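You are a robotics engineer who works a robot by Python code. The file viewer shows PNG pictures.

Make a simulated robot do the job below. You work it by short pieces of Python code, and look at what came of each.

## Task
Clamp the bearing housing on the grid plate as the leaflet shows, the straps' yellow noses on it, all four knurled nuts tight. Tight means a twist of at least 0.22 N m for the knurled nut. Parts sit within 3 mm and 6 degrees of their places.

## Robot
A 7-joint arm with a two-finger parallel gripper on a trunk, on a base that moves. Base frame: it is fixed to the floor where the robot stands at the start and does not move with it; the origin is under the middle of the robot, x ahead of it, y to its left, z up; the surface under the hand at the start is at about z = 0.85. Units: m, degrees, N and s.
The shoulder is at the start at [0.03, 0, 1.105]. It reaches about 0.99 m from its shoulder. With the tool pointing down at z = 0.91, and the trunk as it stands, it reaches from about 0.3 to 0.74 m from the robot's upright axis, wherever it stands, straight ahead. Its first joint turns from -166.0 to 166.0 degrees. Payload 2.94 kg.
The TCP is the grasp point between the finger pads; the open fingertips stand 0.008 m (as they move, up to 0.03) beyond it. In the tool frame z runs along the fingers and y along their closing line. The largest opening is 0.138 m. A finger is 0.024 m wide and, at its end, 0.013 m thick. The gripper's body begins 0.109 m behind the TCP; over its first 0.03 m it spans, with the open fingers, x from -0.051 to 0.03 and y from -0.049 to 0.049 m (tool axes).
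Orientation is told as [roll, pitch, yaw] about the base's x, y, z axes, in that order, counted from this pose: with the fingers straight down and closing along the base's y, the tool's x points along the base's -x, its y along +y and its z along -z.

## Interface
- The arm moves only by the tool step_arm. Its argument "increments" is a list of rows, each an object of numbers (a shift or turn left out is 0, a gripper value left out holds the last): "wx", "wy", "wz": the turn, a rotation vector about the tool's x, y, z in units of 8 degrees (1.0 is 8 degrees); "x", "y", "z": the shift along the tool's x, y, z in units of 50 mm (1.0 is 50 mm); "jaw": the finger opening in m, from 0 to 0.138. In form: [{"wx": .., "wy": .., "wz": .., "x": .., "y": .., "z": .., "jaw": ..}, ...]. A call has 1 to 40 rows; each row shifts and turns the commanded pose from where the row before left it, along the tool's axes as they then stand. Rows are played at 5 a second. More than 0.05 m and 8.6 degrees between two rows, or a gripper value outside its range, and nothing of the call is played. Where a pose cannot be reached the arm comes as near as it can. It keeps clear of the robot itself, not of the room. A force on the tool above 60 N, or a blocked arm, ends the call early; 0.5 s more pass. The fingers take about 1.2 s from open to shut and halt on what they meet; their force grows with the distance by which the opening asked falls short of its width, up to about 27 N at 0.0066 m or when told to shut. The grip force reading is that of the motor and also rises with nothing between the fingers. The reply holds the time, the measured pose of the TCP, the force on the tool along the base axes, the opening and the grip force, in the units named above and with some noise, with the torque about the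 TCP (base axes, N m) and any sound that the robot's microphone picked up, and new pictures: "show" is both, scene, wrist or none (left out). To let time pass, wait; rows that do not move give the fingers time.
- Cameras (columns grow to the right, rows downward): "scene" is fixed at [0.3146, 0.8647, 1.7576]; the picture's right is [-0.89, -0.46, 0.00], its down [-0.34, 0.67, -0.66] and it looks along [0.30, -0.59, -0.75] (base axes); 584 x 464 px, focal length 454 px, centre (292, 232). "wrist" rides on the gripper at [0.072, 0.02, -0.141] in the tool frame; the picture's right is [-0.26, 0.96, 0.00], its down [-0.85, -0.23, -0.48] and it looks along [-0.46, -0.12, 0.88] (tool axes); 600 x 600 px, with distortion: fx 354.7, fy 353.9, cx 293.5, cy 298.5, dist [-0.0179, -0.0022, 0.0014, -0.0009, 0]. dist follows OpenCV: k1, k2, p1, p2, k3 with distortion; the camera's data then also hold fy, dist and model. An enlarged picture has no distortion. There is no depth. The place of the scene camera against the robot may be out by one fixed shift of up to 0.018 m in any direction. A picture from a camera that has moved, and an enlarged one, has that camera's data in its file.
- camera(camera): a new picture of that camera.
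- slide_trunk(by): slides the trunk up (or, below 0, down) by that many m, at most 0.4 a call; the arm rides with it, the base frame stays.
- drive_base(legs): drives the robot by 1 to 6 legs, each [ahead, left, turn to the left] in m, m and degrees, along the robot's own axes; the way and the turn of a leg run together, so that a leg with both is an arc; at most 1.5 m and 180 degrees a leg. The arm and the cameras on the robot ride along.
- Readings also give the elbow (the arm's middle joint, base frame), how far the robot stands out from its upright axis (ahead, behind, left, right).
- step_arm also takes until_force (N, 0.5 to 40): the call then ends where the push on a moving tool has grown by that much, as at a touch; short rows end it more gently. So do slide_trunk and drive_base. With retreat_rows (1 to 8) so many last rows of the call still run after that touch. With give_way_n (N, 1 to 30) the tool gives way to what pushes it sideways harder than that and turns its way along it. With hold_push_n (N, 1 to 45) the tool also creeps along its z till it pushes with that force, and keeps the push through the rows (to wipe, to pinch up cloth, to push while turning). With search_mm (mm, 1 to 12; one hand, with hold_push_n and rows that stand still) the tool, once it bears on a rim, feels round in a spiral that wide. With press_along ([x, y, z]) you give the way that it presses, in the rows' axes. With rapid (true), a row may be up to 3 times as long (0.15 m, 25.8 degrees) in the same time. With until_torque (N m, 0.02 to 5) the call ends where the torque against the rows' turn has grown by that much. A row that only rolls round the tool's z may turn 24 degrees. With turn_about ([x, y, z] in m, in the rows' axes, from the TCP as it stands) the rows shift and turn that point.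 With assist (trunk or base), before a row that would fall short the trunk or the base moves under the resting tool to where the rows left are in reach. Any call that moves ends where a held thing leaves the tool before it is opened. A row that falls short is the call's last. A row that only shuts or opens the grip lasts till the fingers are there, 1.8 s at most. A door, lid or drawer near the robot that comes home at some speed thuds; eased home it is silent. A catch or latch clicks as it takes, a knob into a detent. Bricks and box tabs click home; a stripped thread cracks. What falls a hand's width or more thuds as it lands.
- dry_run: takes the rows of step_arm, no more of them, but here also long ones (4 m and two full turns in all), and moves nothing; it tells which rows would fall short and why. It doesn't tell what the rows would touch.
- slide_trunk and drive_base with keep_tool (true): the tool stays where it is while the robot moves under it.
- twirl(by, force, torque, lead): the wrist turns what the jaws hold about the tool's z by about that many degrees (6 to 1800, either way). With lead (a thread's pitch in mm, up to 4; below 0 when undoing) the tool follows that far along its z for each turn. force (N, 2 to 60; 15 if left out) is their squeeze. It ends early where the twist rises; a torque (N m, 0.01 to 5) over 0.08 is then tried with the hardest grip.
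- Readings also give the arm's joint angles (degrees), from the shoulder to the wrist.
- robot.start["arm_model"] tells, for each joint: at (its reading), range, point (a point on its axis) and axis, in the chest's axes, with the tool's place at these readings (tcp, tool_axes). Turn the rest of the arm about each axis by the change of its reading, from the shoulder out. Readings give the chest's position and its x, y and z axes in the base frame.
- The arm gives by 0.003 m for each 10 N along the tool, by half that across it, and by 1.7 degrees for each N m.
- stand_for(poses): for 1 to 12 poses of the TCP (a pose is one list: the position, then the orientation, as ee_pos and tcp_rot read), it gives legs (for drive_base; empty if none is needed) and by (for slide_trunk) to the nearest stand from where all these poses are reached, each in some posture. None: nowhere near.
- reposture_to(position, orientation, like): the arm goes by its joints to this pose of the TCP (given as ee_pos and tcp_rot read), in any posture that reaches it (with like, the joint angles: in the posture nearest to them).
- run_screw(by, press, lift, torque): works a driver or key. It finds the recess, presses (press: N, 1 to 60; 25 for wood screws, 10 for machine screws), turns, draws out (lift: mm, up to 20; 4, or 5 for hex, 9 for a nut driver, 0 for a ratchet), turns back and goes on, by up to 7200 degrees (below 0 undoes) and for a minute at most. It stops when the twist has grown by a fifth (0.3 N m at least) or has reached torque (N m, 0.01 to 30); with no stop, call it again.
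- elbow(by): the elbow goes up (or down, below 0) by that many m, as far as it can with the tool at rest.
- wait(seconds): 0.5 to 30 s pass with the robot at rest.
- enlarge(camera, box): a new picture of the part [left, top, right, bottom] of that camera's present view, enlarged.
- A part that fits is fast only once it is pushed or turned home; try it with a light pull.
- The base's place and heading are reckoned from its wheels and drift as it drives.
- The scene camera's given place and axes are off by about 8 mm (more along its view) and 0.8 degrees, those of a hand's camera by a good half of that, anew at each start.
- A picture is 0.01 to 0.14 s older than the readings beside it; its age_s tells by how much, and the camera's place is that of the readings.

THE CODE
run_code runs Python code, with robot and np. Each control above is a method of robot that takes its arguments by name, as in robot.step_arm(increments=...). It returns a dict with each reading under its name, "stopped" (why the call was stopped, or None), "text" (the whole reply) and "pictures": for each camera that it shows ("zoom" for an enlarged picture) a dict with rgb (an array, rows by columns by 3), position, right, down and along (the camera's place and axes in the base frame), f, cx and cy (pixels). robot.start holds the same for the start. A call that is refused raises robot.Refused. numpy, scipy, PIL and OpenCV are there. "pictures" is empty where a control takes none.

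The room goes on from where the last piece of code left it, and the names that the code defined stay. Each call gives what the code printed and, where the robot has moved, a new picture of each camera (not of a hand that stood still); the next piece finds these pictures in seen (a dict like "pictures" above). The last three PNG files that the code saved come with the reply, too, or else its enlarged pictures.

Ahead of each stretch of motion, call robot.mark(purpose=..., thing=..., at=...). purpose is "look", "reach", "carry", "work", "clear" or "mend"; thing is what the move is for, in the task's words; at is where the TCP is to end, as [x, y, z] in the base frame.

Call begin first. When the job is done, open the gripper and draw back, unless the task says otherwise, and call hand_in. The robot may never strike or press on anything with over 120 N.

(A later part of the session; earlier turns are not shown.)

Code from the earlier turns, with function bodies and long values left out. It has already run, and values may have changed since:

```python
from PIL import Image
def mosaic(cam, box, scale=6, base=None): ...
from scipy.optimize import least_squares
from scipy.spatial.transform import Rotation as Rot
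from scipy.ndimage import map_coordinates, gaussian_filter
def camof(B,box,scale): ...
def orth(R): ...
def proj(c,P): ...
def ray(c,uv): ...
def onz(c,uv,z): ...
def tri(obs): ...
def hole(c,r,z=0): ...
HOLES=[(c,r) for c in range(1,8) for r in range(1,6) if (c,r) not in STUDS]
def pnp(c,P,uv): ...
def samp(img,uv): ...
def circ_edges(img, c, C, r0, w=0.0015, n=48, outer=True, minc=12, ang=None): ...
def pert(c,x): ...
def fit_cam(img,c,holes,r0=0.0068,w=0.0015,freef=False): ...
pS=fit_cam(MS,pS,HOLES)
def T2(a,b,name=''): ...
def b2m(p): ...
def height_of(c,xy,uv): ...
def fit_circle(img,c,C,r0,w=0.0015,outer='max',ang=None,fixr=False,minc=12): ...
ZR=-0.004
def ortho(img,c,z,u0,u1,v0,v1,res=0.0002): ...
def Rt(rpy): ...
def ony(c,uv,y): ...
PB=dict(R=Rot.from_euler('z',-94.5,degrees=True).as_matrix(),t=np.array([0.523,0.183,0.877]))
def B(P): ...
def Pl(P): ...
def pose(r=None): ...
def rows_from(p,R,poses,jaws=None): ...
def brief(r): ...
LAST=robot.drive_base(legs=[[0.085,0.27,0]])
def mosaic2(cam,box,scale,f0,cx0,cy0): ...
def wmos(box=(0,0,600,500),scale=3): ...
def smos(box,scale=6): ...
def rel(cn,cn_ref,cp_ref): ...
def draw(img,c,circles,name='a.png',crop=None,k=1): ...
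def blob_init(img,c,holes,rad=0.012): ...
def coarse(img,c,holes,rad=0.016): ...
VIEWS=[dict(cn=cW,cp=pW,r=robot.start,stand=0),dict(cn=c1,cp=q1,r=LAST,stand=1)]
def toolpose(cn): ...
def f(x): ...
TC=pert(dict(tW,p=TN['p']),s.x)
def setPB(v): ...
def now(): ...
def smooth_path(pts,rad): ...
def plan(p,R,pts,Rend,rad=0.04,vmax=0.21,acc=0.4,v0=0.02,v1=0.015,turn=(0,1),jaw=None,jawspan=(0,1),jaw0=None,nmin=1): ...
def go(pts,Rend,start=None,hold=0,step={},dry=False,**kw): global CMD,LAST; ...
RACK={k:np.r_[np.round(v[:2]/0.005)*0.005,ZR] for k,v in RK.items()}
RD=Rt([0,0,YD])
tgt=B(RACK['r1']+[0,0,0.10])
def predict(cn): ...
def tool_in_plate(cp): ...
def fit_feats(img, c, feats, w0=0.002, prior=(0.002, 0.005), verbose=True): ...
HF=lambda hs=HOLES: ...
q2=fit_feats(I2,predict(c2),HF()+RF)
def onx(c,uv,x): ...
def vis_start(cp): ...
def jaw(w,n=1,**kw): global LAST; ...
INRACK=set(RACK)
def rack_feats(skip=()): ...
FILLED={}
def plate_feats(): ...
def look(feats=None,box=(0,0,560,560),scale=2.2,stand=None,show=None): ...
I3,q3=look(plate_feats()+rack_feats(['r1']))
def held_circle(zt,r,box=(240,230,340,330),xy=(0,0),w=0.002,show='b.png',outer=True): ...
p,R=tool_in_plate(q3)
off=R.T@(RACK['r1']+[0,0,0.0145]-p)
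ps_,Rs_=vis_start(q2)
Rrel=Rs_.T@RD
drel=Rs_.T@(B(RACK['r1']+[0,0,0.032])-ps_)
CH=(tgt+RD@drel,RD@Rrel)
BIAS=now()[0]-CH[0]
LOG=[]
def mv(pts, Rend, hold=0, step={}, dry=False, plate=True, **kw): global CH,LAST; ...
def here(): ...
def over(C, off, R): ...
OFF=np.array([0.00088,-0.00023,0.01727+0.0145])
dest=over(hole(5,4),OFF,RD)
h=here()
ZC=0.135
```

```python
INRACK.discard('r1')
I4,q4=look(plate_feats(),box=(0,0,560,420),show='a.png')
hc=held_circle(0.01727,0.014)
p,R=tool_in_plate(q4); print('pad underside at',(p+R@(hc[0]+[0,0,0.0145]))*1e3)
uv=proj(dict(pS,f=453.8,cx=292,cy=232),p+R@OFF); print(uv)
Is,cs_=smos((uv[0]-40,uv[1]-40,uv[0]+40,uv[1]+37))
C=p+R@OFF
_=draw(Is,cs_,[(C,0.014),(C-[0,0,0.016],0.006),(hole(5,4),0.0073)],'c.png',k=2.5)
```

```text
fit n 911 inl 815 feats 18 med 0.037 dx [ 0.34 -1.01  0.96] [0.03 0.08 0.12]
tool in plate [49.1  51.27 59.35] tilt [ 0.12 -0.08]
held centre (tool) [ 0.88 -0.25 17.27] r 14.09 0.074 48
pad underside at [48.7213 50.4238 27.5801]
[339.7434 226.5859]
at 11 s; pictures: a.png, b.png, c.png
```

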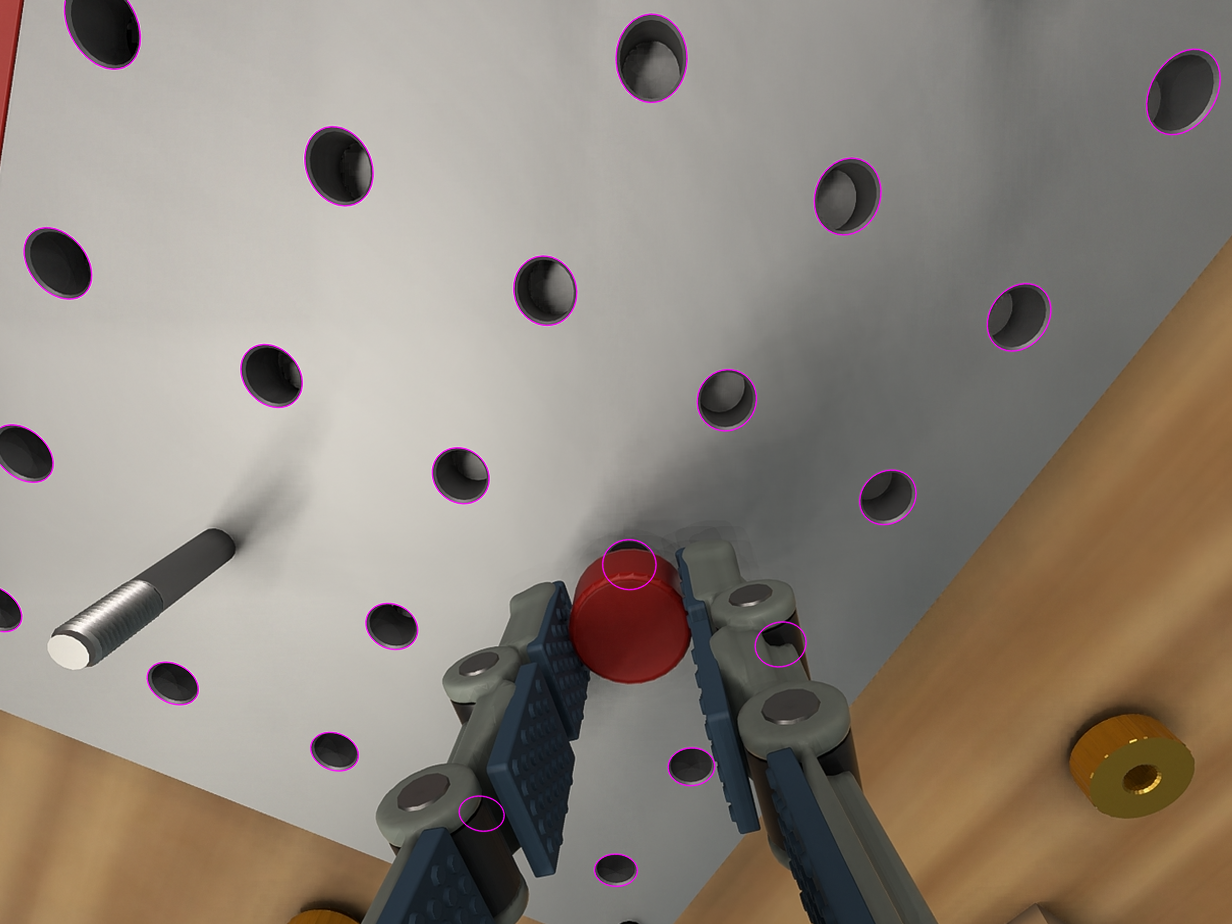

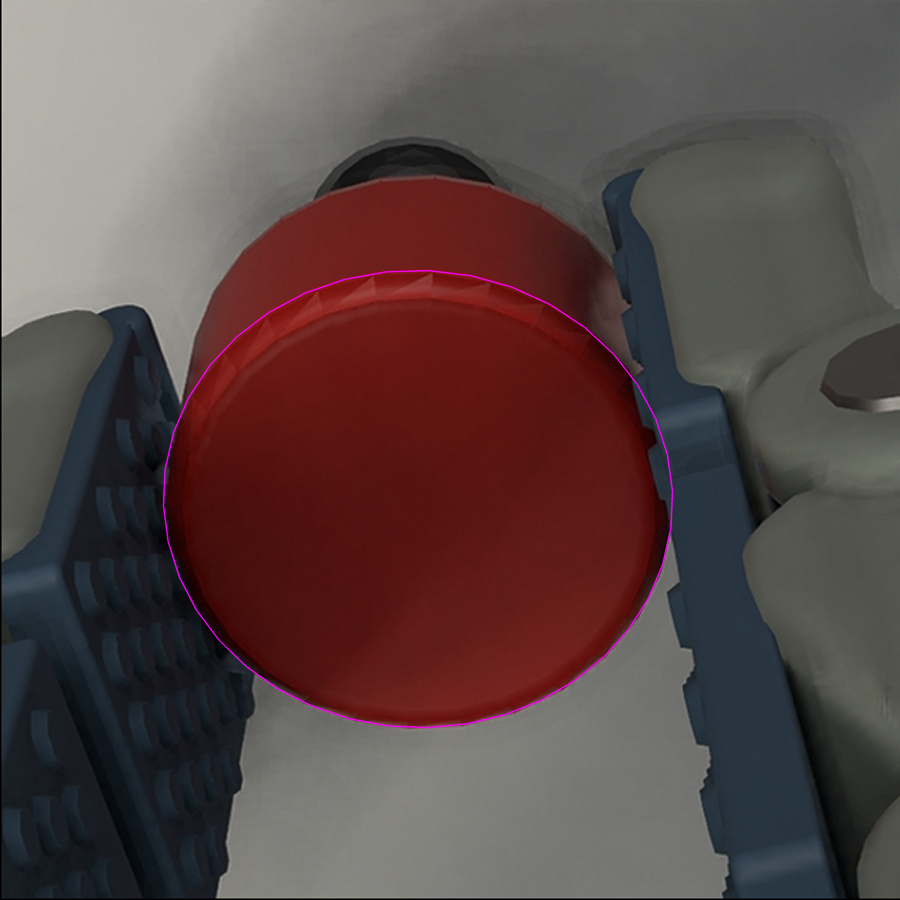

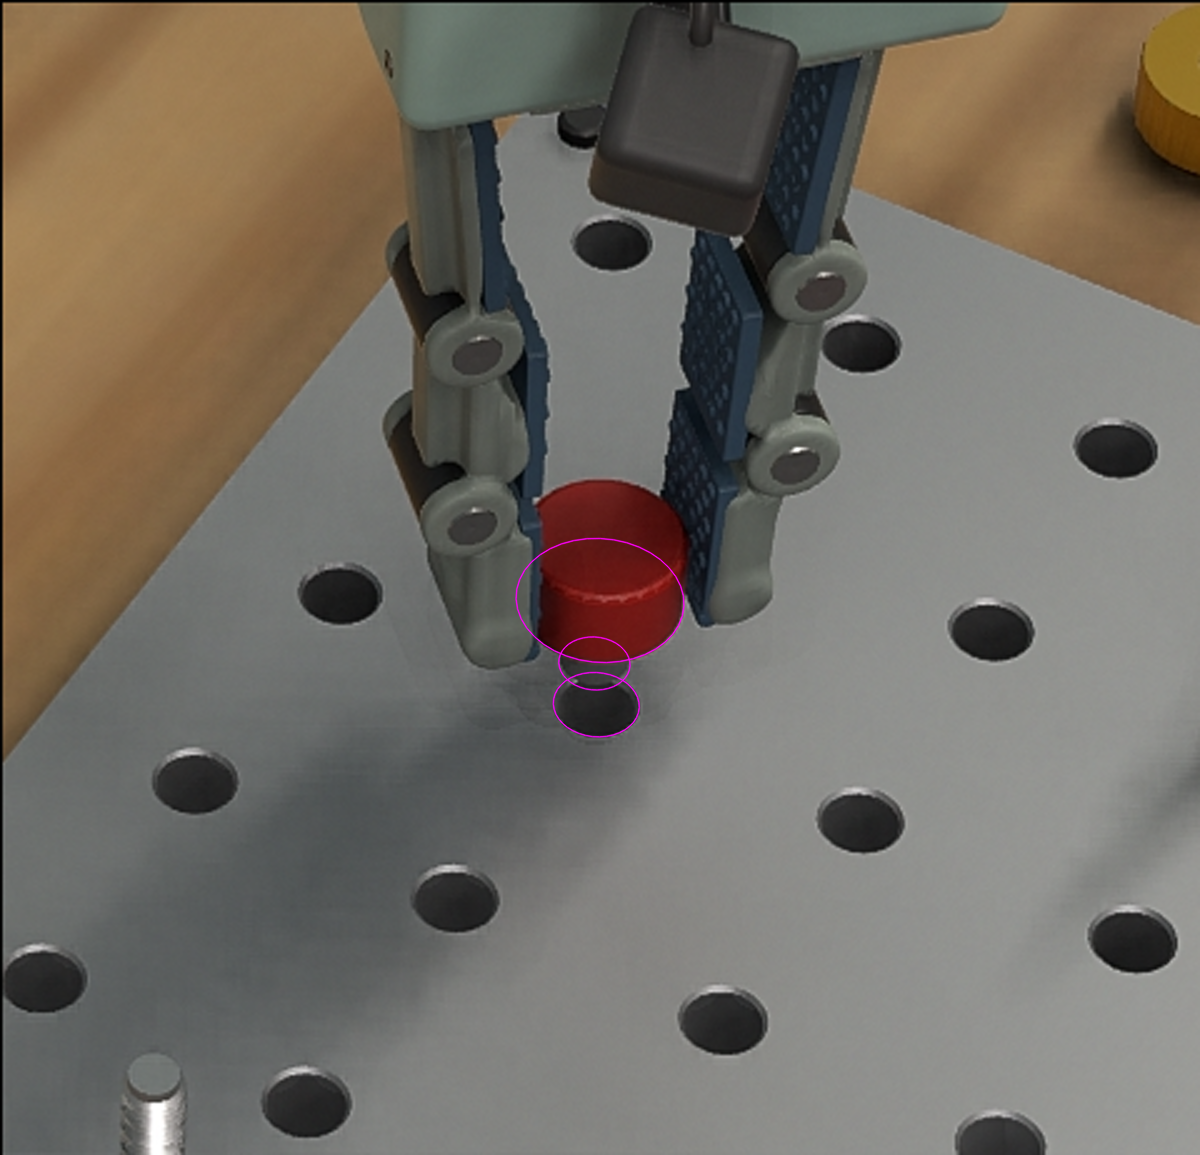

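```python
def rebias(q):
    global BIAS
    p,R=tool_in_plate(q); BIAS=B(p)-CH[0]; return p,R
p,R=rebias(q4)
dest=hole(5,4)-R@OFF
mv([dest+[0,0,0.019],dest-[0,0,0.002]],RD,rad=0.004,vmax=0.025,hold=2,step=dict(until_force=12))
```

```text
{'stopped': None, 'clock': 12.7, 'ee_pos': [0.5735, 0.1331, 0.9076], 'tcp_rot': [-0.1, -0.1, -49.8], 'wrist_force': [-0.6, 0.5, 3.5], 'torque': [0.03, 0.03, -0.01], 'finger_gap': 0.028, 'gripper_force': 26.6} ['mean force: [-0.59, 0.19, 3.67]', 'joint angles: [4.3, 30.1, -16.1, 105.7, 11.0, 45.8, 23.7]', "joints allow a turn about the tool's z of: [190.0, -250.0]"]
  rows 8 meas-cmd mm [1.59 0.28 1.31] deg [-0.12  0.07  0.09] plate [50.6 50.7 30.4]
at 13 s; pictures: scene, wrist
```

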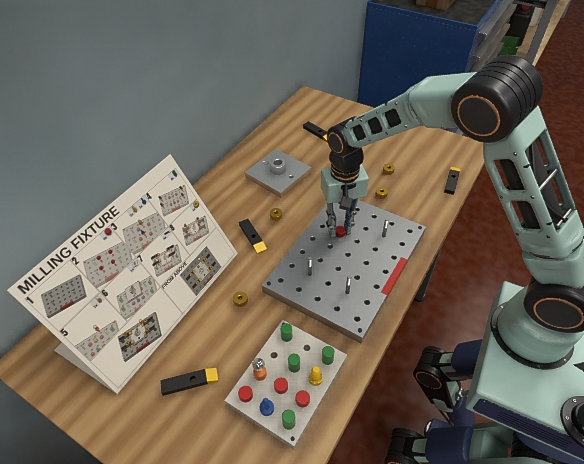

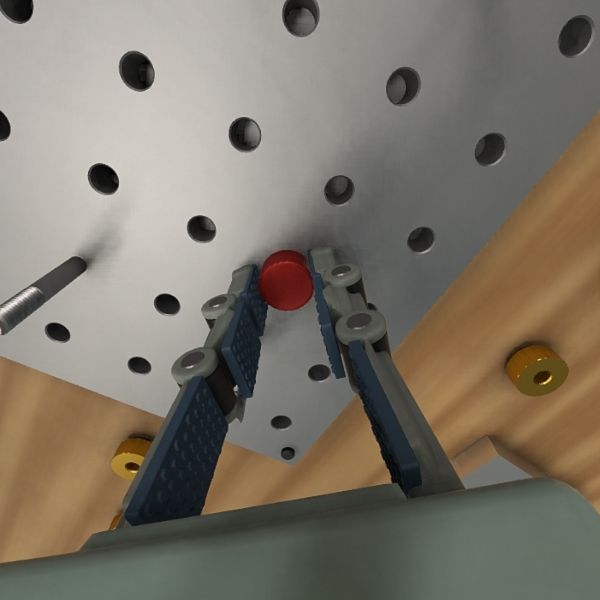

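```python
I5,q5=look(plate_feats(),box=(0,0,560,420))
hc=held_circle(0.01727,0.014,show=None)
p,R=tool_in_plate(q5); print('pad underside at',(p+R@(hc[0]+[0,0,0.0145]))*1e3)
for v in VIEWS[1:]:
    pt,Rr=toolpose(v['cn']); pv,Rv=tool_in_plate(v['cp']); print(np.round(pv*1e3,1),np.round((pv-Pl(pt))*1e3,2))
```

```text
fit n 667 inl 609 feats 13 med 0.037 dx [ 0.58 -0.39  1.46] [-0.06  0.07  0.06]
tool in plate [50.94 50.2  31.77] tilt [ 0.06 -0.12]
held centre (tool) [ 0.84 -0.2  17.27] r 14.03 0.101 48
pad underside at [50.5207 49.3956  0.0043]
[-147.4   54.5  338.8] [0.64 0.83 1.03]
[-316.3   10.    96.3] [-0.35 -0.34 -0.22]
[-314.1   10.6   27.8] [-0.    0.   -0.03]
[49.1 51.3 59.3] [ 0.06 -0.78  0.87]
[50.9 50.2 31.8] [ 0.38 -0.46  1.35]
at 13 s; pictures: 184_zoom.png, 185_zoom.png, 186_zoom.png
```

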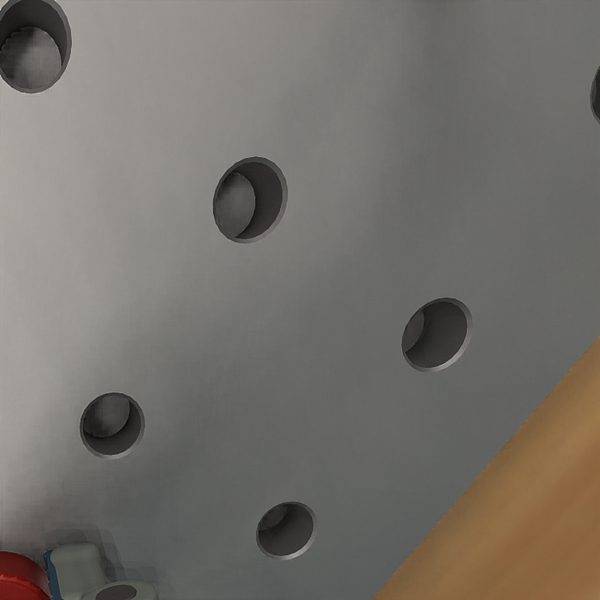

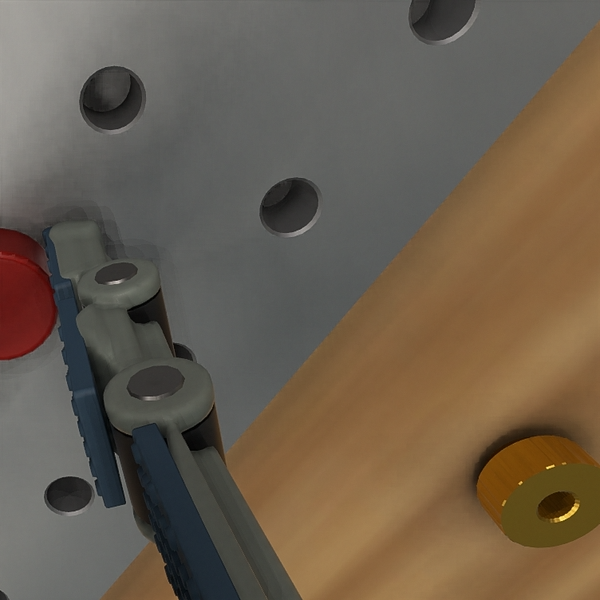

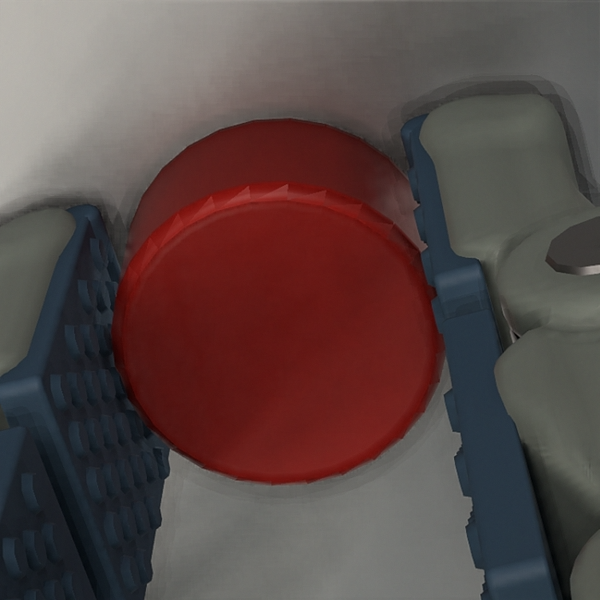

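```python
FILLED[(5,4)]='r1'
BIAS_RACK=np.array([0.00117,-0.00089,0.00107]); rebias(q4); BIAS_PLATE=np.array([0.0016,0.0,0.0008])
print(B(tool_in_plate(q5)[0])-CH[0])
GRIPZ=dict(r=0.032,g=0.042,y=0.044,b=0.044,o=0.032)
NAME=dict(r='red rest pad',g='green heel post',y='yellow locating pin',b='blue locating pin',o='tooling ball')
def release(w,thing):
    robot.mark(purpose='clear',thing=thing,at=(CH[0]+[0,0,0.08]).tolist()); jaw(w)
def pick_rack(k,w=0.040,R=None):
    global BIAS
    R=RD if R is None else R
    BIAS=BIAS_RACK.copy(); h=here(); g=RACK[k]+[0,0,GRIPZ[k[0]]]
    robot.mark(purpose='reach',thing=NAME[k[0]],at=B(g).tolist())
    mv([[h[0],h[1],0.125],[g[0],g[1],0.125],g],R,rad=[(0.04,0.05),(0.05,0.035)],jaw=w,jawspan=(0.3,1),turn=(0.25,0.75),acc=0.35)
    jaw(0.0)
release(0.040,'red rest pad')
pick_rack('r2')
```

```text
[ 0.0011 -0.0001  0.0027]
{'stopped': None, 'clock': 13.7, 'ee_pos': [0.5733, 0.1331, 0.9076], 'tcp_rot': [-0.1, -0.1, -49.8], 'wrist_force': [0.5, 0.3, 0.2], 'torque': [0.02, 0.0, 0.03], 'finger_gap': 0.0399, 'gripper_force': 0.0} ['mean force: [-0.37, -0.05, 0.25]', 'joint angles: [4.2, 30.0, -16.1, 105.8, 11.0, 45.8, 23.7]', "joints allow a turn about the tool's z of: [190.0, -250.0]"]
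{'stopped': None, 'clock': 17.6, 'ee_pos': [0.5182, 0.556, 0.9047], 'tcp_rot': [-0.2, 0.0, -49.9], 'wrist_force': [0.2, -0.5, -0.1], 'torque': [-0.02, 0.0, 0.01], 'finger_gap': 0.0399, 'gripper_force': 0.1} ['joint angles: [-38.0, 31.2, -3.4, 102.9, 2.4, 46.2, 83.2]', "joints allow a turn about the tool's z of: [130.0, -300.0]"]
  rows 17 meas-cmd mm [1.13 0.6  1.51] deg [-0.12  0.05  0.1 ] plate [-366.5  -40.2   28.4]
{'stopped': None, 'clock': 18.3, 'ee_pos': [0.5182, 0.556, 0.9045], 'tcp_rot': [-0.1, 0.0, -49.9], 'wrist_force': [-0.2, 0.1, 0.3], 'torque': [0.04, -0.01, -0.01], 'finger_gap': 0.028, 'gripper_force': 27.1} ['mean force: [0.06, -0.32, 0.05]', 'joint angles: [-38.0, 31.2, -3.4, 102.9, 2.4, 46.1, 83.1]', "joints allow a turn about the tool's z of: [130.0, -300.0]"]
at 18 s; pictures: scene, wrist
```

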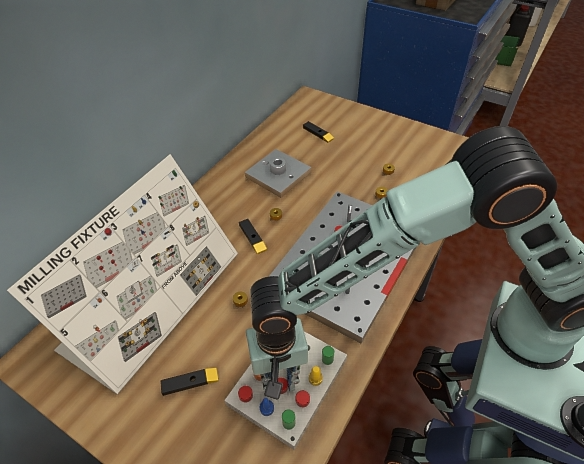

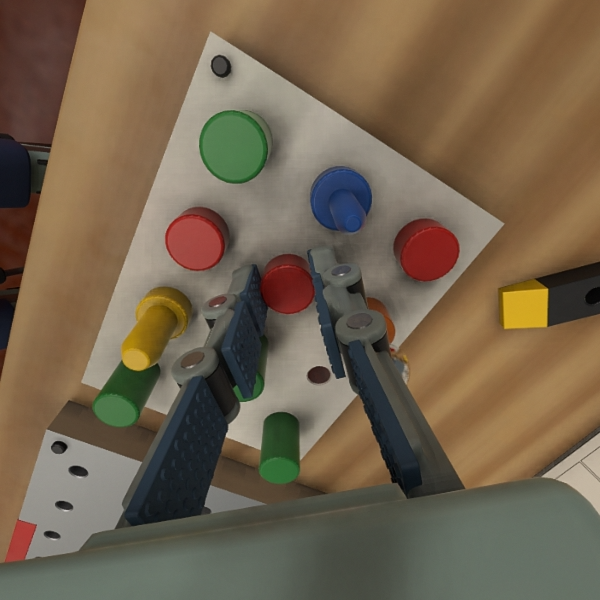

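```python
TOP=dict(r=(0.0145,0.014),g=(0.0345,0.0125))
def blank(): Image.fromarray(np.zeros((8,8,3),np.uint8)).save('z.png')
def measure_grip(k,show='b.png'):
    global OFF,ZTOP
    I,q=look(plate_feats()+rack_feats([k]))
    p,R=rebias(q); ht,r=TOP[k[0]]
    o=R.T@(RACK[k]+[0,0,ht]-p); print('expected',o*1e3,'bias',BIAS*1e3)
    uv=proj(dict(p=TC['p'],R=TC['R'],f=354.7,cx=293.5,cy=298.5),o)
    C,_=held_circle(o[2],r,box=(uv[0]-50,uv[1]-50,uv[0]+50,uv[1]+50),xy=(o[0],0),show=show)
    ZTOP=o[2]; OFF=C+[0,0,ht]
def carry(k,h,R=None,ZC=0.135):
    global BIAS
    R=RD if R is None else R
    INRACK.discard(k); s=here()
    dest=over(hole(*h),OFF,R); robot.mark(purpose='carry',thing=NAME[k[0]],at=B(dest).tolist())
    db=PB['R'].T@(BIAS-BIAS_PLATE); d=dest+db
    Z=ZC-0.032+OFF[2]
    mv([[s[0],s[1],Z],[d[0],d[1],Z],d+[0,0,0.026]],R,rad=[(0.05,0.06),(0.04,0.04)],turn=(0.25,0.75),hold=1)
def align(k,h,show='b.png'):
    global OFF
    I,q=look(plate_feats(),box=(0,0,560,420)); ht,r=TOP[k[0]]
    uv=proj(dict(p=TC['p'],R=TC['R'],f=354.7,cx=293.5,cy=298.5),OFF-[0,0,ht])
    C,_=held_circle(ZTOP,r,box=(uv[0]-50,uv[1]-50,uv[0]+50,uv[1]+50),xy=OFF[:2],show=show); OFF=C+[0,0,ht]
    p,R=rebias(q); print('off hole',(p+R@OFF-hole(*h))*1e3,'bias',BIAS*1e3)
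    return hole(*h)-R@OFF
def insert(dest,R=None):
    mv([dest+[0,0,0.019],dest-[0,0,0.002]],CH[1] if R is None else R,rad=0.004,vmax=0.025,hold=2,step=dict(until_force=12))
measure_grip('r2'); carry('r2',(5,2)); dest=align('r2',(5,2))
```

```text
fit n 461 inl 261 feats 6 med 0.114 dx [ 0.17 -0.46  0.17] [-0.14  0.    0.02]
tool in plate [-366.35  -40.96   28.3 ] tilt [ 0.12 -0.19]
expected [-1.6497 -0.2041 17.7994] bias [0.3223 0.533  1.3699]
held centre (tool) [-1.6  -0.27 17.8 ] r 14.08 0.07 48
{'stopped': None, 'clock': 21.9, 'ee_pos': [0.4732, 0.1429, 0.9344], 'tcp_rot': [-0.1, 0.0, -49.9], 'wrist_force': [-0.8, -0.5, -1.1], 'torque': [0.02, 0.0, 0.03], 'finger_gap': 0.028, 'gripper_force': 27.0} ['joint angles: [-0.4, 15.0, -22.6, 124.5, 8.4, 42.0, 22.0]', "joints allow a turn about the tool's z of: [200.0, -210.0]"]
  rows 17 meas-cmd mm [ 1.44 -0.24  0.22] deg [0.04 0.1  0.04] plate [ 48.9 -51.1  57.7]
fit n 929 inl 756 feats 18 med 0.046 dx [-0.11 -0.63  0.98] [-0.02 -0.14  0.05]
tool in plate [ 49.13 -51.69  58.85] tilt [ 0.1  -0.13]
held centre (tool) [-1.61 -0.3  17.8 ] r 14.08 0.086 48
off hole [ 0.5448 -0.8398 26.5493] bias [ 0.8118 -0.3883  1.3488]
at 22 s; pictures: scene, wrist, b.png
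```

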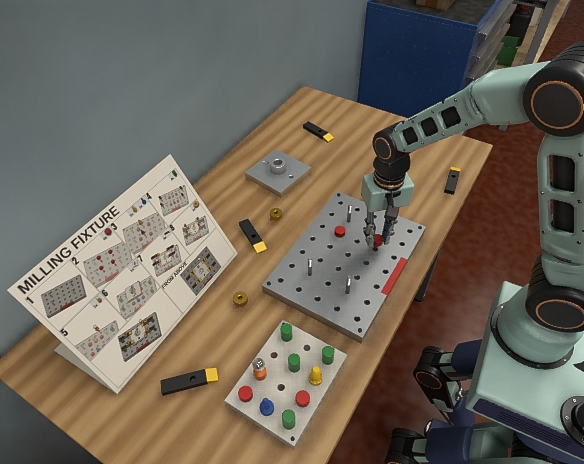

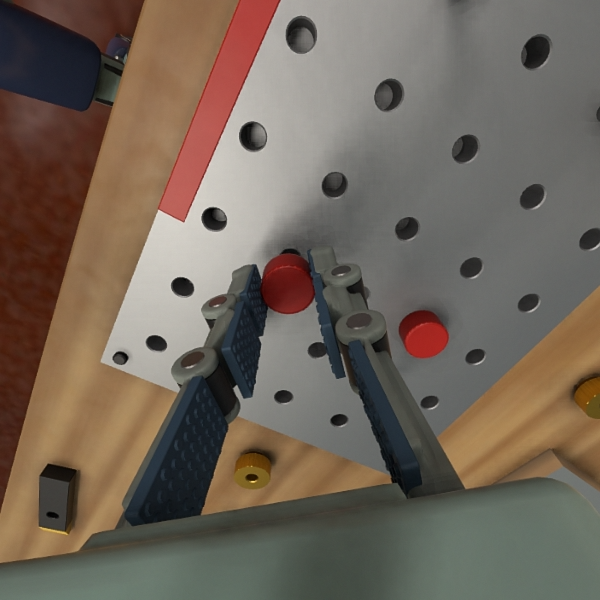

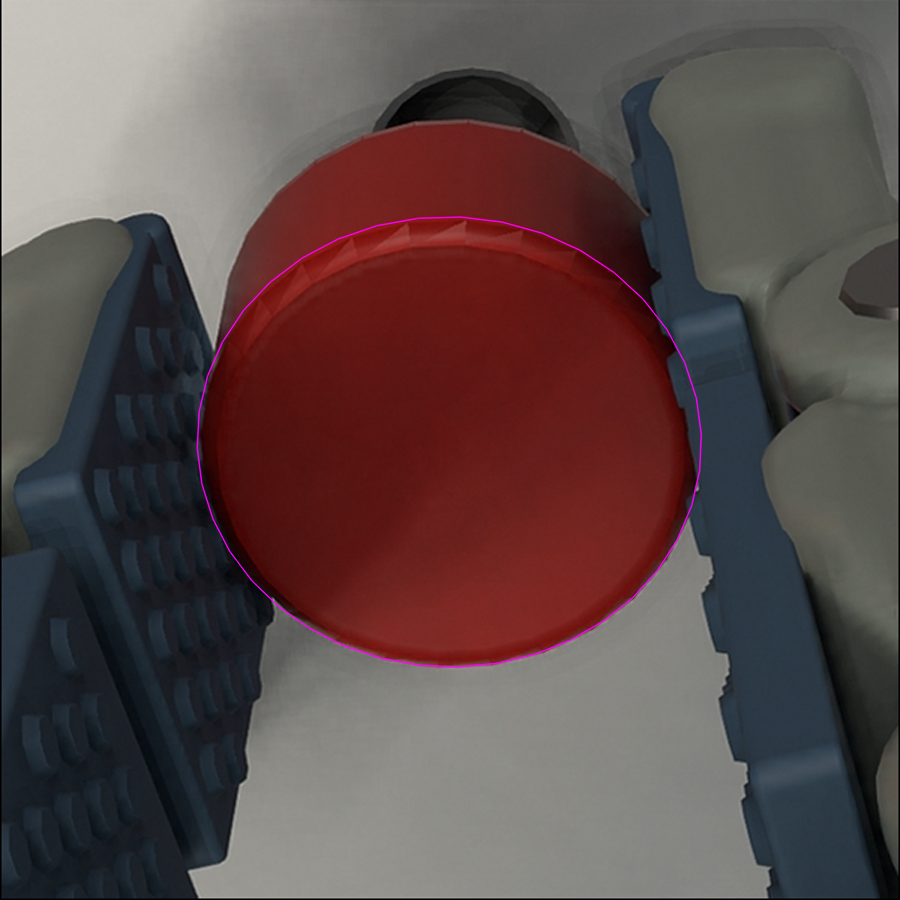

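```python
def seated(h):
    I,q=look(plate_feats(),box=(20,0,540,272)); p,R=tool_in_plate(q); e=(p+R@OFF-hole(*h))*1e3; print('seat error',e)
    return abs(e[2])<0.8 and np.hypot(*e[:2])<1.8 and not LAST['stopped']
insert(dest)
if seated((5,2)):
    FILLED[(5,2)]='r2'; release(0.040,'red rest pad')
    BIAS_RACK=np.array([0.0006,0.0001,0.0013]); BIAS_PLATE=np.array([0.001,-0.0002,0.0012])
    pick_rack('r3'); measure_grip('r3')
```

```text
{'stopped': None, 'clock': 23.7, 'ee_pos': [0.4726, 0.1434, 0.9089], 'tcp_rot': [-0.1, 0.0, -49.9], 'wrist_force': [-1.8, 0.4, 5.9], 'torque': [0.01, 0.04, -0.01], 'finger_gap': 0.028, 'gripper_force': 26.8} ['mean force: [-0.45, 0.03, 5.37]', 'joint angles: [0.8, 18.5, -21.4, 125.4, 10.7, 37.8, 20.1]', "joints allow a turn about the tool's z of: [200.0, -260.0]"]
  rows 8 meas-cmd mm [ 2.04 -1.42  3.78] deg [-0.12  0.07  0.03] plate [ 49.5 -49.5  32.7]
fit n 330 inl 307 feats 7 med 0.034 dx [-1.09 -0.86 -0.33] [-0.07  0.01  0.08]
tool in plate [ 48.35 -50.48  32.35] tilt [ 0.12 -0.13]
seat error [-0.2309  0.3671  0.0469]
{'stopped': None, 'clock': 24.7, 'ee_pos': [0.4726, 0.1433, 0.9089], 'tcp_rot': [-0.1, 0.0, -49.9], 'wrist_force': [0.5, -0.1, 0.7], 'torque': [0.01, -0.02, 0.01], 'finger_gap': 0.0399, 'gripper_force': 0.1} ['mean force: [0.48, 0.12, 0.02]', 'joint angles: [0.7, 18.4, -21.5, 125.5, 10.6, 37.8, 20.1]', "joints allow a turn about the tool's z of: [200.0, -260.0]"]
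{'stopped': None, 'clock': 28.6, 'ee_pos': [0.4691, 0.5591, 0.904], 'tcp_rot': [-0.2, 0.0, -49.9], 'wrist_force': [0.2, -0.6, -0.1], 'torque': [0.02, 0.0, 0.0], 'finger_gap': 0.0399, 'gripper_force': 0.1} ['joint angles: [-38.3, 26.5, 1.2, 111.1, -0.8, 42.5, 89.8]', "joints allow a turn about the tool's z of: [130.0, -310.0]"]
  rows 17 meas-cmd mm [-0.42  0.06  1.53] deg [-0.09  0.17  0.08] plate [-364.9  -91.    28.2]
{'stopped': None, 'clock': 29.3, 'ee_pos': [0.4691, 0.559, 0.904], 'tcp_rot': [-0.2, 0.0, -49.9], 'wrist_force': [0.9, 0.0, 0.5], 'torque': [-0.01, 0.01, 0.04], 'finger_gap': 0.028, 'gripper_force': 27.1} ['mean force: [0.14, 0.13, 0.21]', 'joint angles: [-38.3, 26.5, 1.2, 111.2, -0.8, 42.5, 89.8]', "joints allow a turn about the tool's z of: [130.0, -310.0]"]
fit n 263 inl 122 feats 2 med 0.165 dx [-0.48 -1.17 -0.95] [ 0.19 -0.21  0.09]
tool in plate [-364.79  -91.57   27.57] tilt [0.31 0.04]
expected [-0.8899  1.313  17.0686] bias [-0.9827  0.0243  0.8688]
held centre (tool) [-0.99 -0.22 17.07] r 14.07 0.056 48
at 29 s; pictures: scene, wrist, b.png
```

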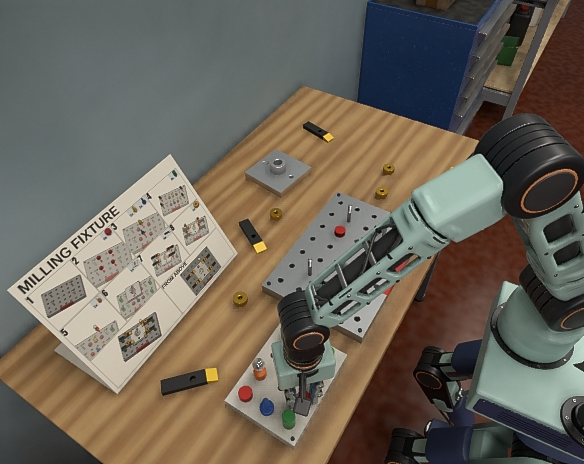

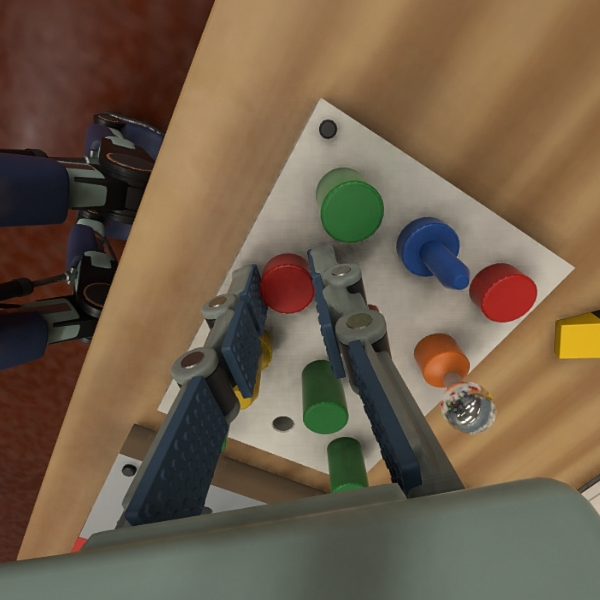

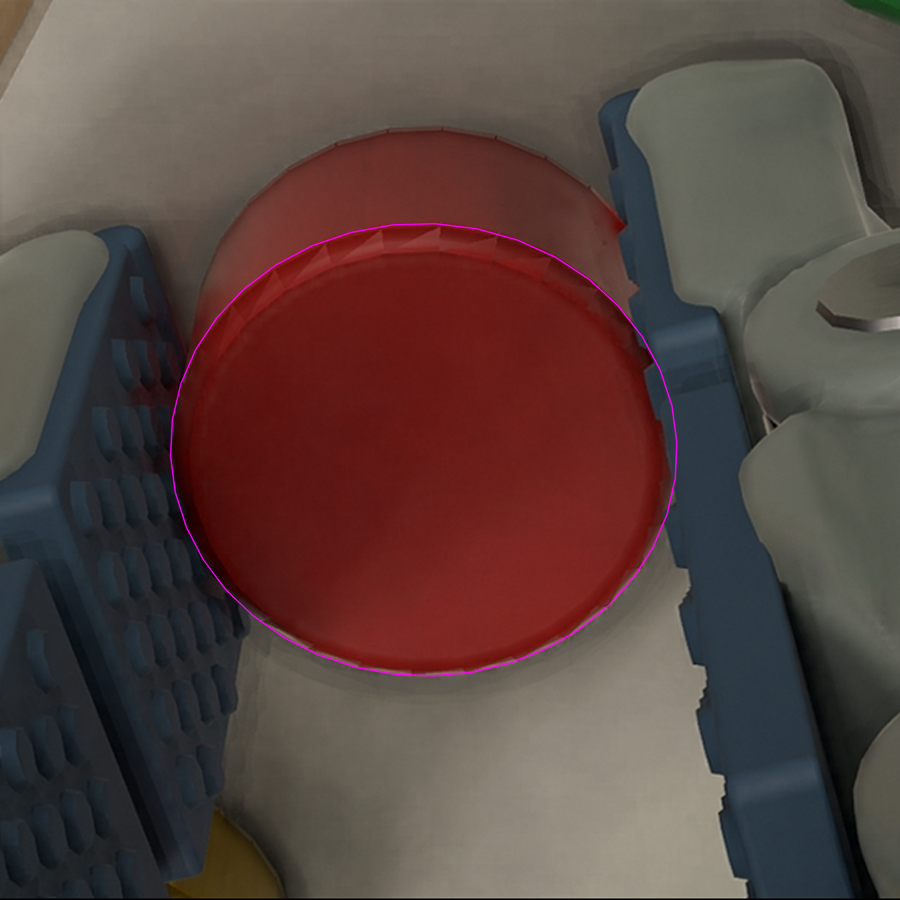

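```python
def line_edges(img,c,A,Bp,w,n=60,minc=12):
    A=np.array(A,float);Bp=np.array(Bp,float); d=(Bp-A)/np.linalg.norm(Bp-A); nr=np.array([d[1],-d[0],0])
    t=np.linspace(0.03,0.97,n); rr=np.linspace(-w,w,61)
    P=(A+t[:,None]*(Bp-A))[:,None]+rr[None,:,None]*nr
    ok=((P[:,30]-c['p'])@c['R'][:,2])>0.03
    uv=proj(c,P); v=samp(img,uv); out=[]
    for i in range(n):
        if not ok[i] or np.isnan(v[i]).any(): continue
        g=np.linalg.norm(np.gradient(gaussian_filter(v[i],[1.2,0]),axis=0),axis=1)
        if np.linalg.norm(v[i].max(0)-v[i].min(0))<minc: continue
        j=int(np.argmax(g))
        if j<2 or j>58: continue
        dd=0.5*(g[j-1]-g[j+1])/(g[j-1]-2*g[j]+g[j+1]-1e-9)
        out.append(uv[i,j]+(uv[i,j+1]-uv[i,j])*dd)
    return np.array(out).reshape(-1,2),nr
def rect(u0,u1,v0,v1,z): 
    P=[(u0,v0,z),(u1,v0,z),(u1,v1,z),(u0,v1,z)]; return [(P[i],P[(i+1)%4]) for i in range(4)]
LINES=rect(-.445,-.235,-.12,.04,ZR)+rect(-.185,.185,-.13,.13,0)
def fit_feats(img,c,feats,w0=0.002,prior=(0.002,0.004),verbose=True,lines=None):
    img=img.astype(np.float32); c0=c; x=np.zeros(6); lines=LINES if lines is None else lines
    for w in (w0,0.0012,0.0006):
        E=[np.zeros((0,2))];Cs=[np.zeros((0,3))];Rs=[];ids=[]
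        for i,(C,r,o) in enumerate(feats):
            if (np.array(C)-c['p'])@c['R'][:,2]<0.04: continue
            e=circ_edges(img,c,np.array(C),r,w,outer=o)
            if len(e)<10: continue
            E.append(e);Cs.append(np.tile(C,(len(e),1)));Rs+= [r]*len(e); ids+=[i]*len(e)
        E=np.vstack(E);Cs=np.vstack(Cs);Rs=np.array(Rs);ids=np.array(ids)
        LE=[np.zeros((0,2))];LA=[np.zeros((0,3))];LN=[np.zeros((0,3))]
        for A,Bp in lines:
            e,nr=line_edges(img,c,A,Bp,w); LE.append(e);LA.append(np.tile(A,(len(e),1)));LN.append(np.tile(nr,(len(e),1)))
        LE,LA,LN=map(np.vstack,(LE,LA,LN))
        def res(x):
            cc=pert(c0,x)
            return np.r_[np.linalg.norm(onz(cc,E,Cs[:,2])-Cs,axis=1)-Rs,((onz(cc,LE,LA[:,2])-LA)*LN).sum(1)]*1e3
        s=least_squares(lambda x:np.r_[res(x),x[:3]/prior[0]*0.1,x[3:]/prior[1]*0.1],x,loss='cauchy',f_scale=0.3 if w==w0 else 0.08,x_scale=1e-3); x=s.x; c=pert(c0,x)
    rs=res(x); rc=rs[:len(E)]
    if verbose: print('fit n',len(rs),'inl',int((abs(rs)<0.15).sum()),'circles',int(sum(np.sum(abs(rc[ids==i])<0.15)>20 for i in set(ids))),'line inl',int((abs(rs[len(E):])<0.15).sum()),'med',round(np.median(abs(rs)),3),'dx',np.round(x[:3]*1e3,2),np.round(np.degrees(x[3:]),2))
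    return c
measure_grip('r3'); carry('r3',(3,2)); dest=align('r3',(3,2))
```

```text
fit n 508 inl 316 circles 3 line inl 199 med 0.085 dx [-0.17 -0.94 -0.45] [ 0.09 -0.04  0.04]
tool in plate [-364.87  -91.66   27.8 ] tilt [ 0.14 -0.06]
expected [-1.0643  1.3114 17.2939] bias [-1.0671  0.1073  1.096 ]
held centre (tool) [-1.06 -0.27 17.29] r 14.07 0.067 48
{'stopped': None, 'clock': 32.5, 'ee_pos': [0.4826, 0.2419, 0.9336], 'tcp_rot': [-0.1, 0.0, -49.8], 'wrist_force': [0.9, 0.8, -1.4], 'torque': [-0.03, 0.03, -0.03], 'finger_gap': 0.028, 'gripper_force': 26.9} ['joint angles: [-8.9, 12.9, -14.7, 126.6, 4.8, 41.1, 40.6]', "joints allow a turn about the tool's z of: [190.0, -280.0]"]
  rows 15 meas-cmd mm [ 1.35 -0.07  0.98] deg [-0.11  0.15  0.03] plate [-51.1 -50.2  57.6]
fit n 928 inl 725 circles 16 line inl 69 med 0.053 dx [-0.11 -0.14  1.28] [ 0.01 -0.01  0.1 ]
tool in plate [-51.25 -50.21  58.87] tilt [ 0.14 -0.14]
held centre (tool) [-1.07 -0.24 17.29] r 14.05 0.084 48
off hole [-0.2523  0.3047 27.0725] bias [1.3676 0.0762 2.2715]
at 32 s; pictures: scene, wrist, b.png
```

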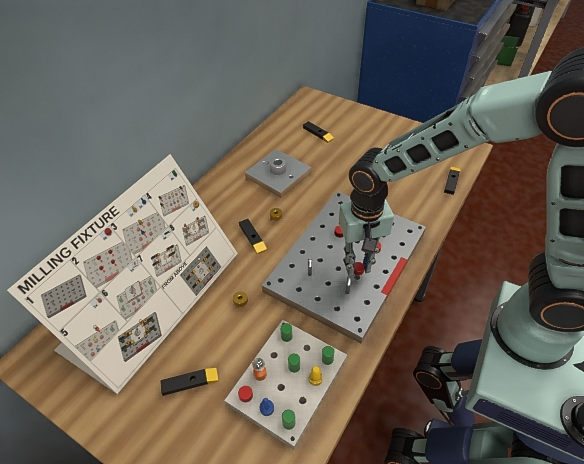

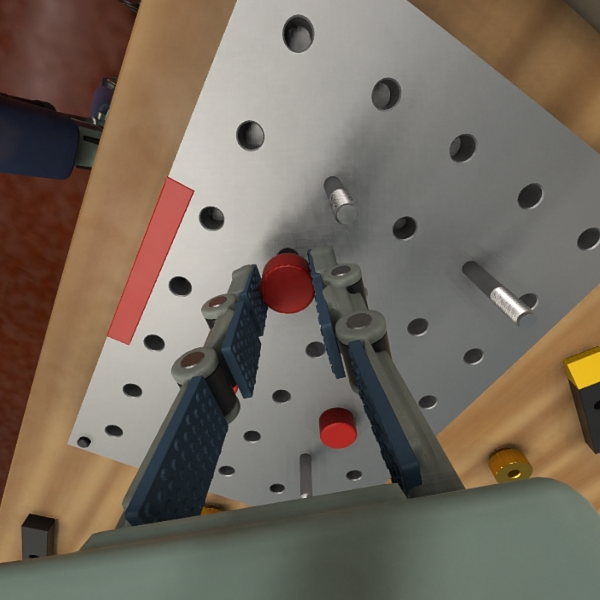

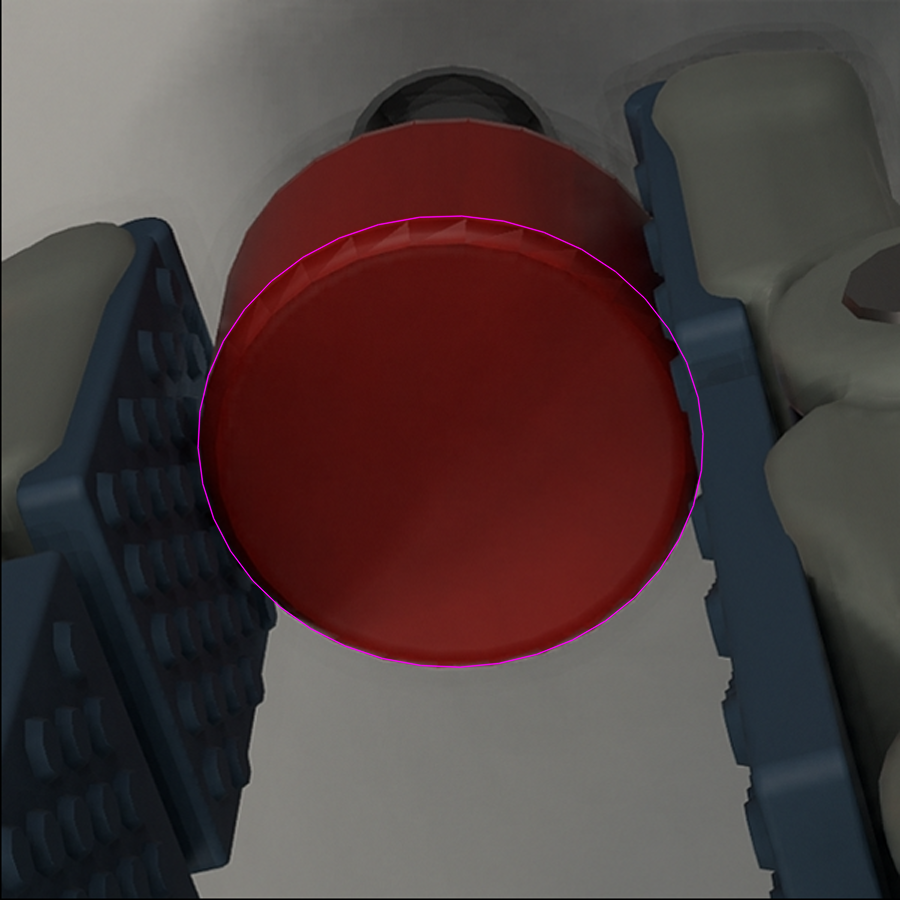

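```python
insert(dest)
if seated((3,2)):
    FILLED[(3,2)]='r3'; release(0.040,'red rest pad')
    BIAS_RACK=np.array([0.0005,0.0002,0.0011]); BIAS_PLATE=np.array([0.0013,0.0,0.0015])
    pick_rack('r4'); measure_grip('r4')
    if 0.026<LAST['finger_gap']<0.030:
        carry('r4',(3,4)); dest=align('r4',(3,4))
```

```text
{'stopped': None, 'clock': 34.2, 'ee_pos': [0.4818, 0.2422, 0.9079], 'tcp_rot': [-0.1, 0.1, -49.9], 'wrist_force': [-0.4, -0.5, 6.8], 'torque': [-0.03, 0.11, 0.0], 'finger_gap': 0.028, 'gripper_force': 26.7} ['mean force: [-0.39, 0.12, 6.95]', 'joint angles: [-8.1, 16.3, -14.1, 127.9, 6.4, 36.6, 39.1]', "joints allow a turn about the tool's z of: [190.0, -280.0]"]
  rows 8 meas-cmd mm [1.29 0.28 3.94] deg [-0.08  0.1   0.11] plate [-51.2 -50.6  31.5]
fit n 314 inl 283 circles 6 line inl 23 med 0.033 dx [0.13 0.02 0.37] [-0.04 -0.03  0.02]
tool in plate [-51.   -50.67  31.84] tilt [ 0.12 -0.14]
seat error [-0.0081 -0.1509  0.0516]
{'stopped': None, 'clock': 35.2, 'ee_pos': [0.4818, 0.2423, 0.9079], 'tcp_rot': [-0.2, 0.1, -49.9], 'wrist_force': [-0.1, 1.1, 1.2], 'torque': [0.0, 0.01, 0.01], 'finger_gap': 0.0399, 'gripper_force': 0.0} ['mean force: [-0.02, -0.39, 0.23]', 'joint angles: [-8.1, 16.2, -14.1, 127.9, 6.4, 36.6, 39.2]', "joints allow a turn about the tool's z of: [190.0, -280.0]"]
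{'stopped': None, 'clock': 38.8, 'ee_pos': [0.5723, 0.5989, 0.9055], 'tcp_rot': [-0.2, 0.0, -49.9], 'wrist_force': [0.4, 0.3, 0.4], 'torque': [0.03, -0.02, 0.0], 'finger_gap': 0.0399, 'gripper_force': 0.0} ['joint angles: [-36.9, 40.3, -1.7, 86.2, 1.3, 53.6, 84.6]', "joints allow a turn about the tool's z of: [120.0, -300.0]"]
  rows 16 meas-cmd mm [1.56 0.25 0.91] deg [-0.17  0.2   0.09] plate [-415.1   11.1   27.8]
{'stopped': None, 'clock': 39.6, 'ee_pos': [0.5724, 0.5988, 0.9057], 'tcp_rot': [0.0, 0.0, -50.0], 'wrist_force': [0.0, -0.7, 0.3], 'torque': [0.0, -0.03, 0.03], 'finger_gap': 0.028, 'gripper_force': 26.6} ['mean force: [-0.21, -0.01, 0.36]', 'joint angles: [-36.9, 40.3, -1.7, 86.3, 1.3, 53.6, 84.6]', "joints allow a turn about the tool's z of: [120.0, -300.0]"]
fit n 510 inl 300 circles 2 line inl 183 med 0.093 dx [ 0.47 -1.91  0.2 ] [0.03 0.05 0.02]
tool in plate [-414.7     9.23   28.24] tilt [ 0.1  -0.13]
expected [-0.335   0.8049 17.7363] bias [-0.29   -0.0369  1.3386]
held centre (tool) [-0.42 -0.25 17.74] r 14.08 0.058 48
{'stopped': None, 'clock': 43.1, 'ee_pos': [0.5809, 0.2335, 0.9335], 'tcp_rot': [-0.1, 0.0, -50.0], 'wrist_force': [0.0, 0.1, -1.1], 'torque': [0.01, -0.02, 0.03], 'finger_gap': 0.028, 'gripper_force': 27.0} ['joint angles: [-3.8, 25.5, -10.4, 107.2, 5.8, 47.9, 40.2]', "joints allow a turn about the tool's z of: [180.0, -270.0]"]
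  rows 16 meas-cmd mm [-0.01 -0.25 -0.18] deg [-0.08  0.1   0.06] plate [-50.1  48.6  56.6]
fit n 977 inl 790 circles 17 line inl 49 med 0.049 dx [-1.29  0.73  0.76] [-0.06 -0.02  0.04]
tool in plate [-51.39  49.22  57.3 ] tilt [ 0.1  -0.16]
held centre (tool) [-0.42 -0.26 17.74] r 14.07 0.086 48
off hole [-0.8577 -0.7594 25.062 ] bias [0.7151 0.9647 0.5613]
at 43 s; pictures: scene, wrist, b.png
```

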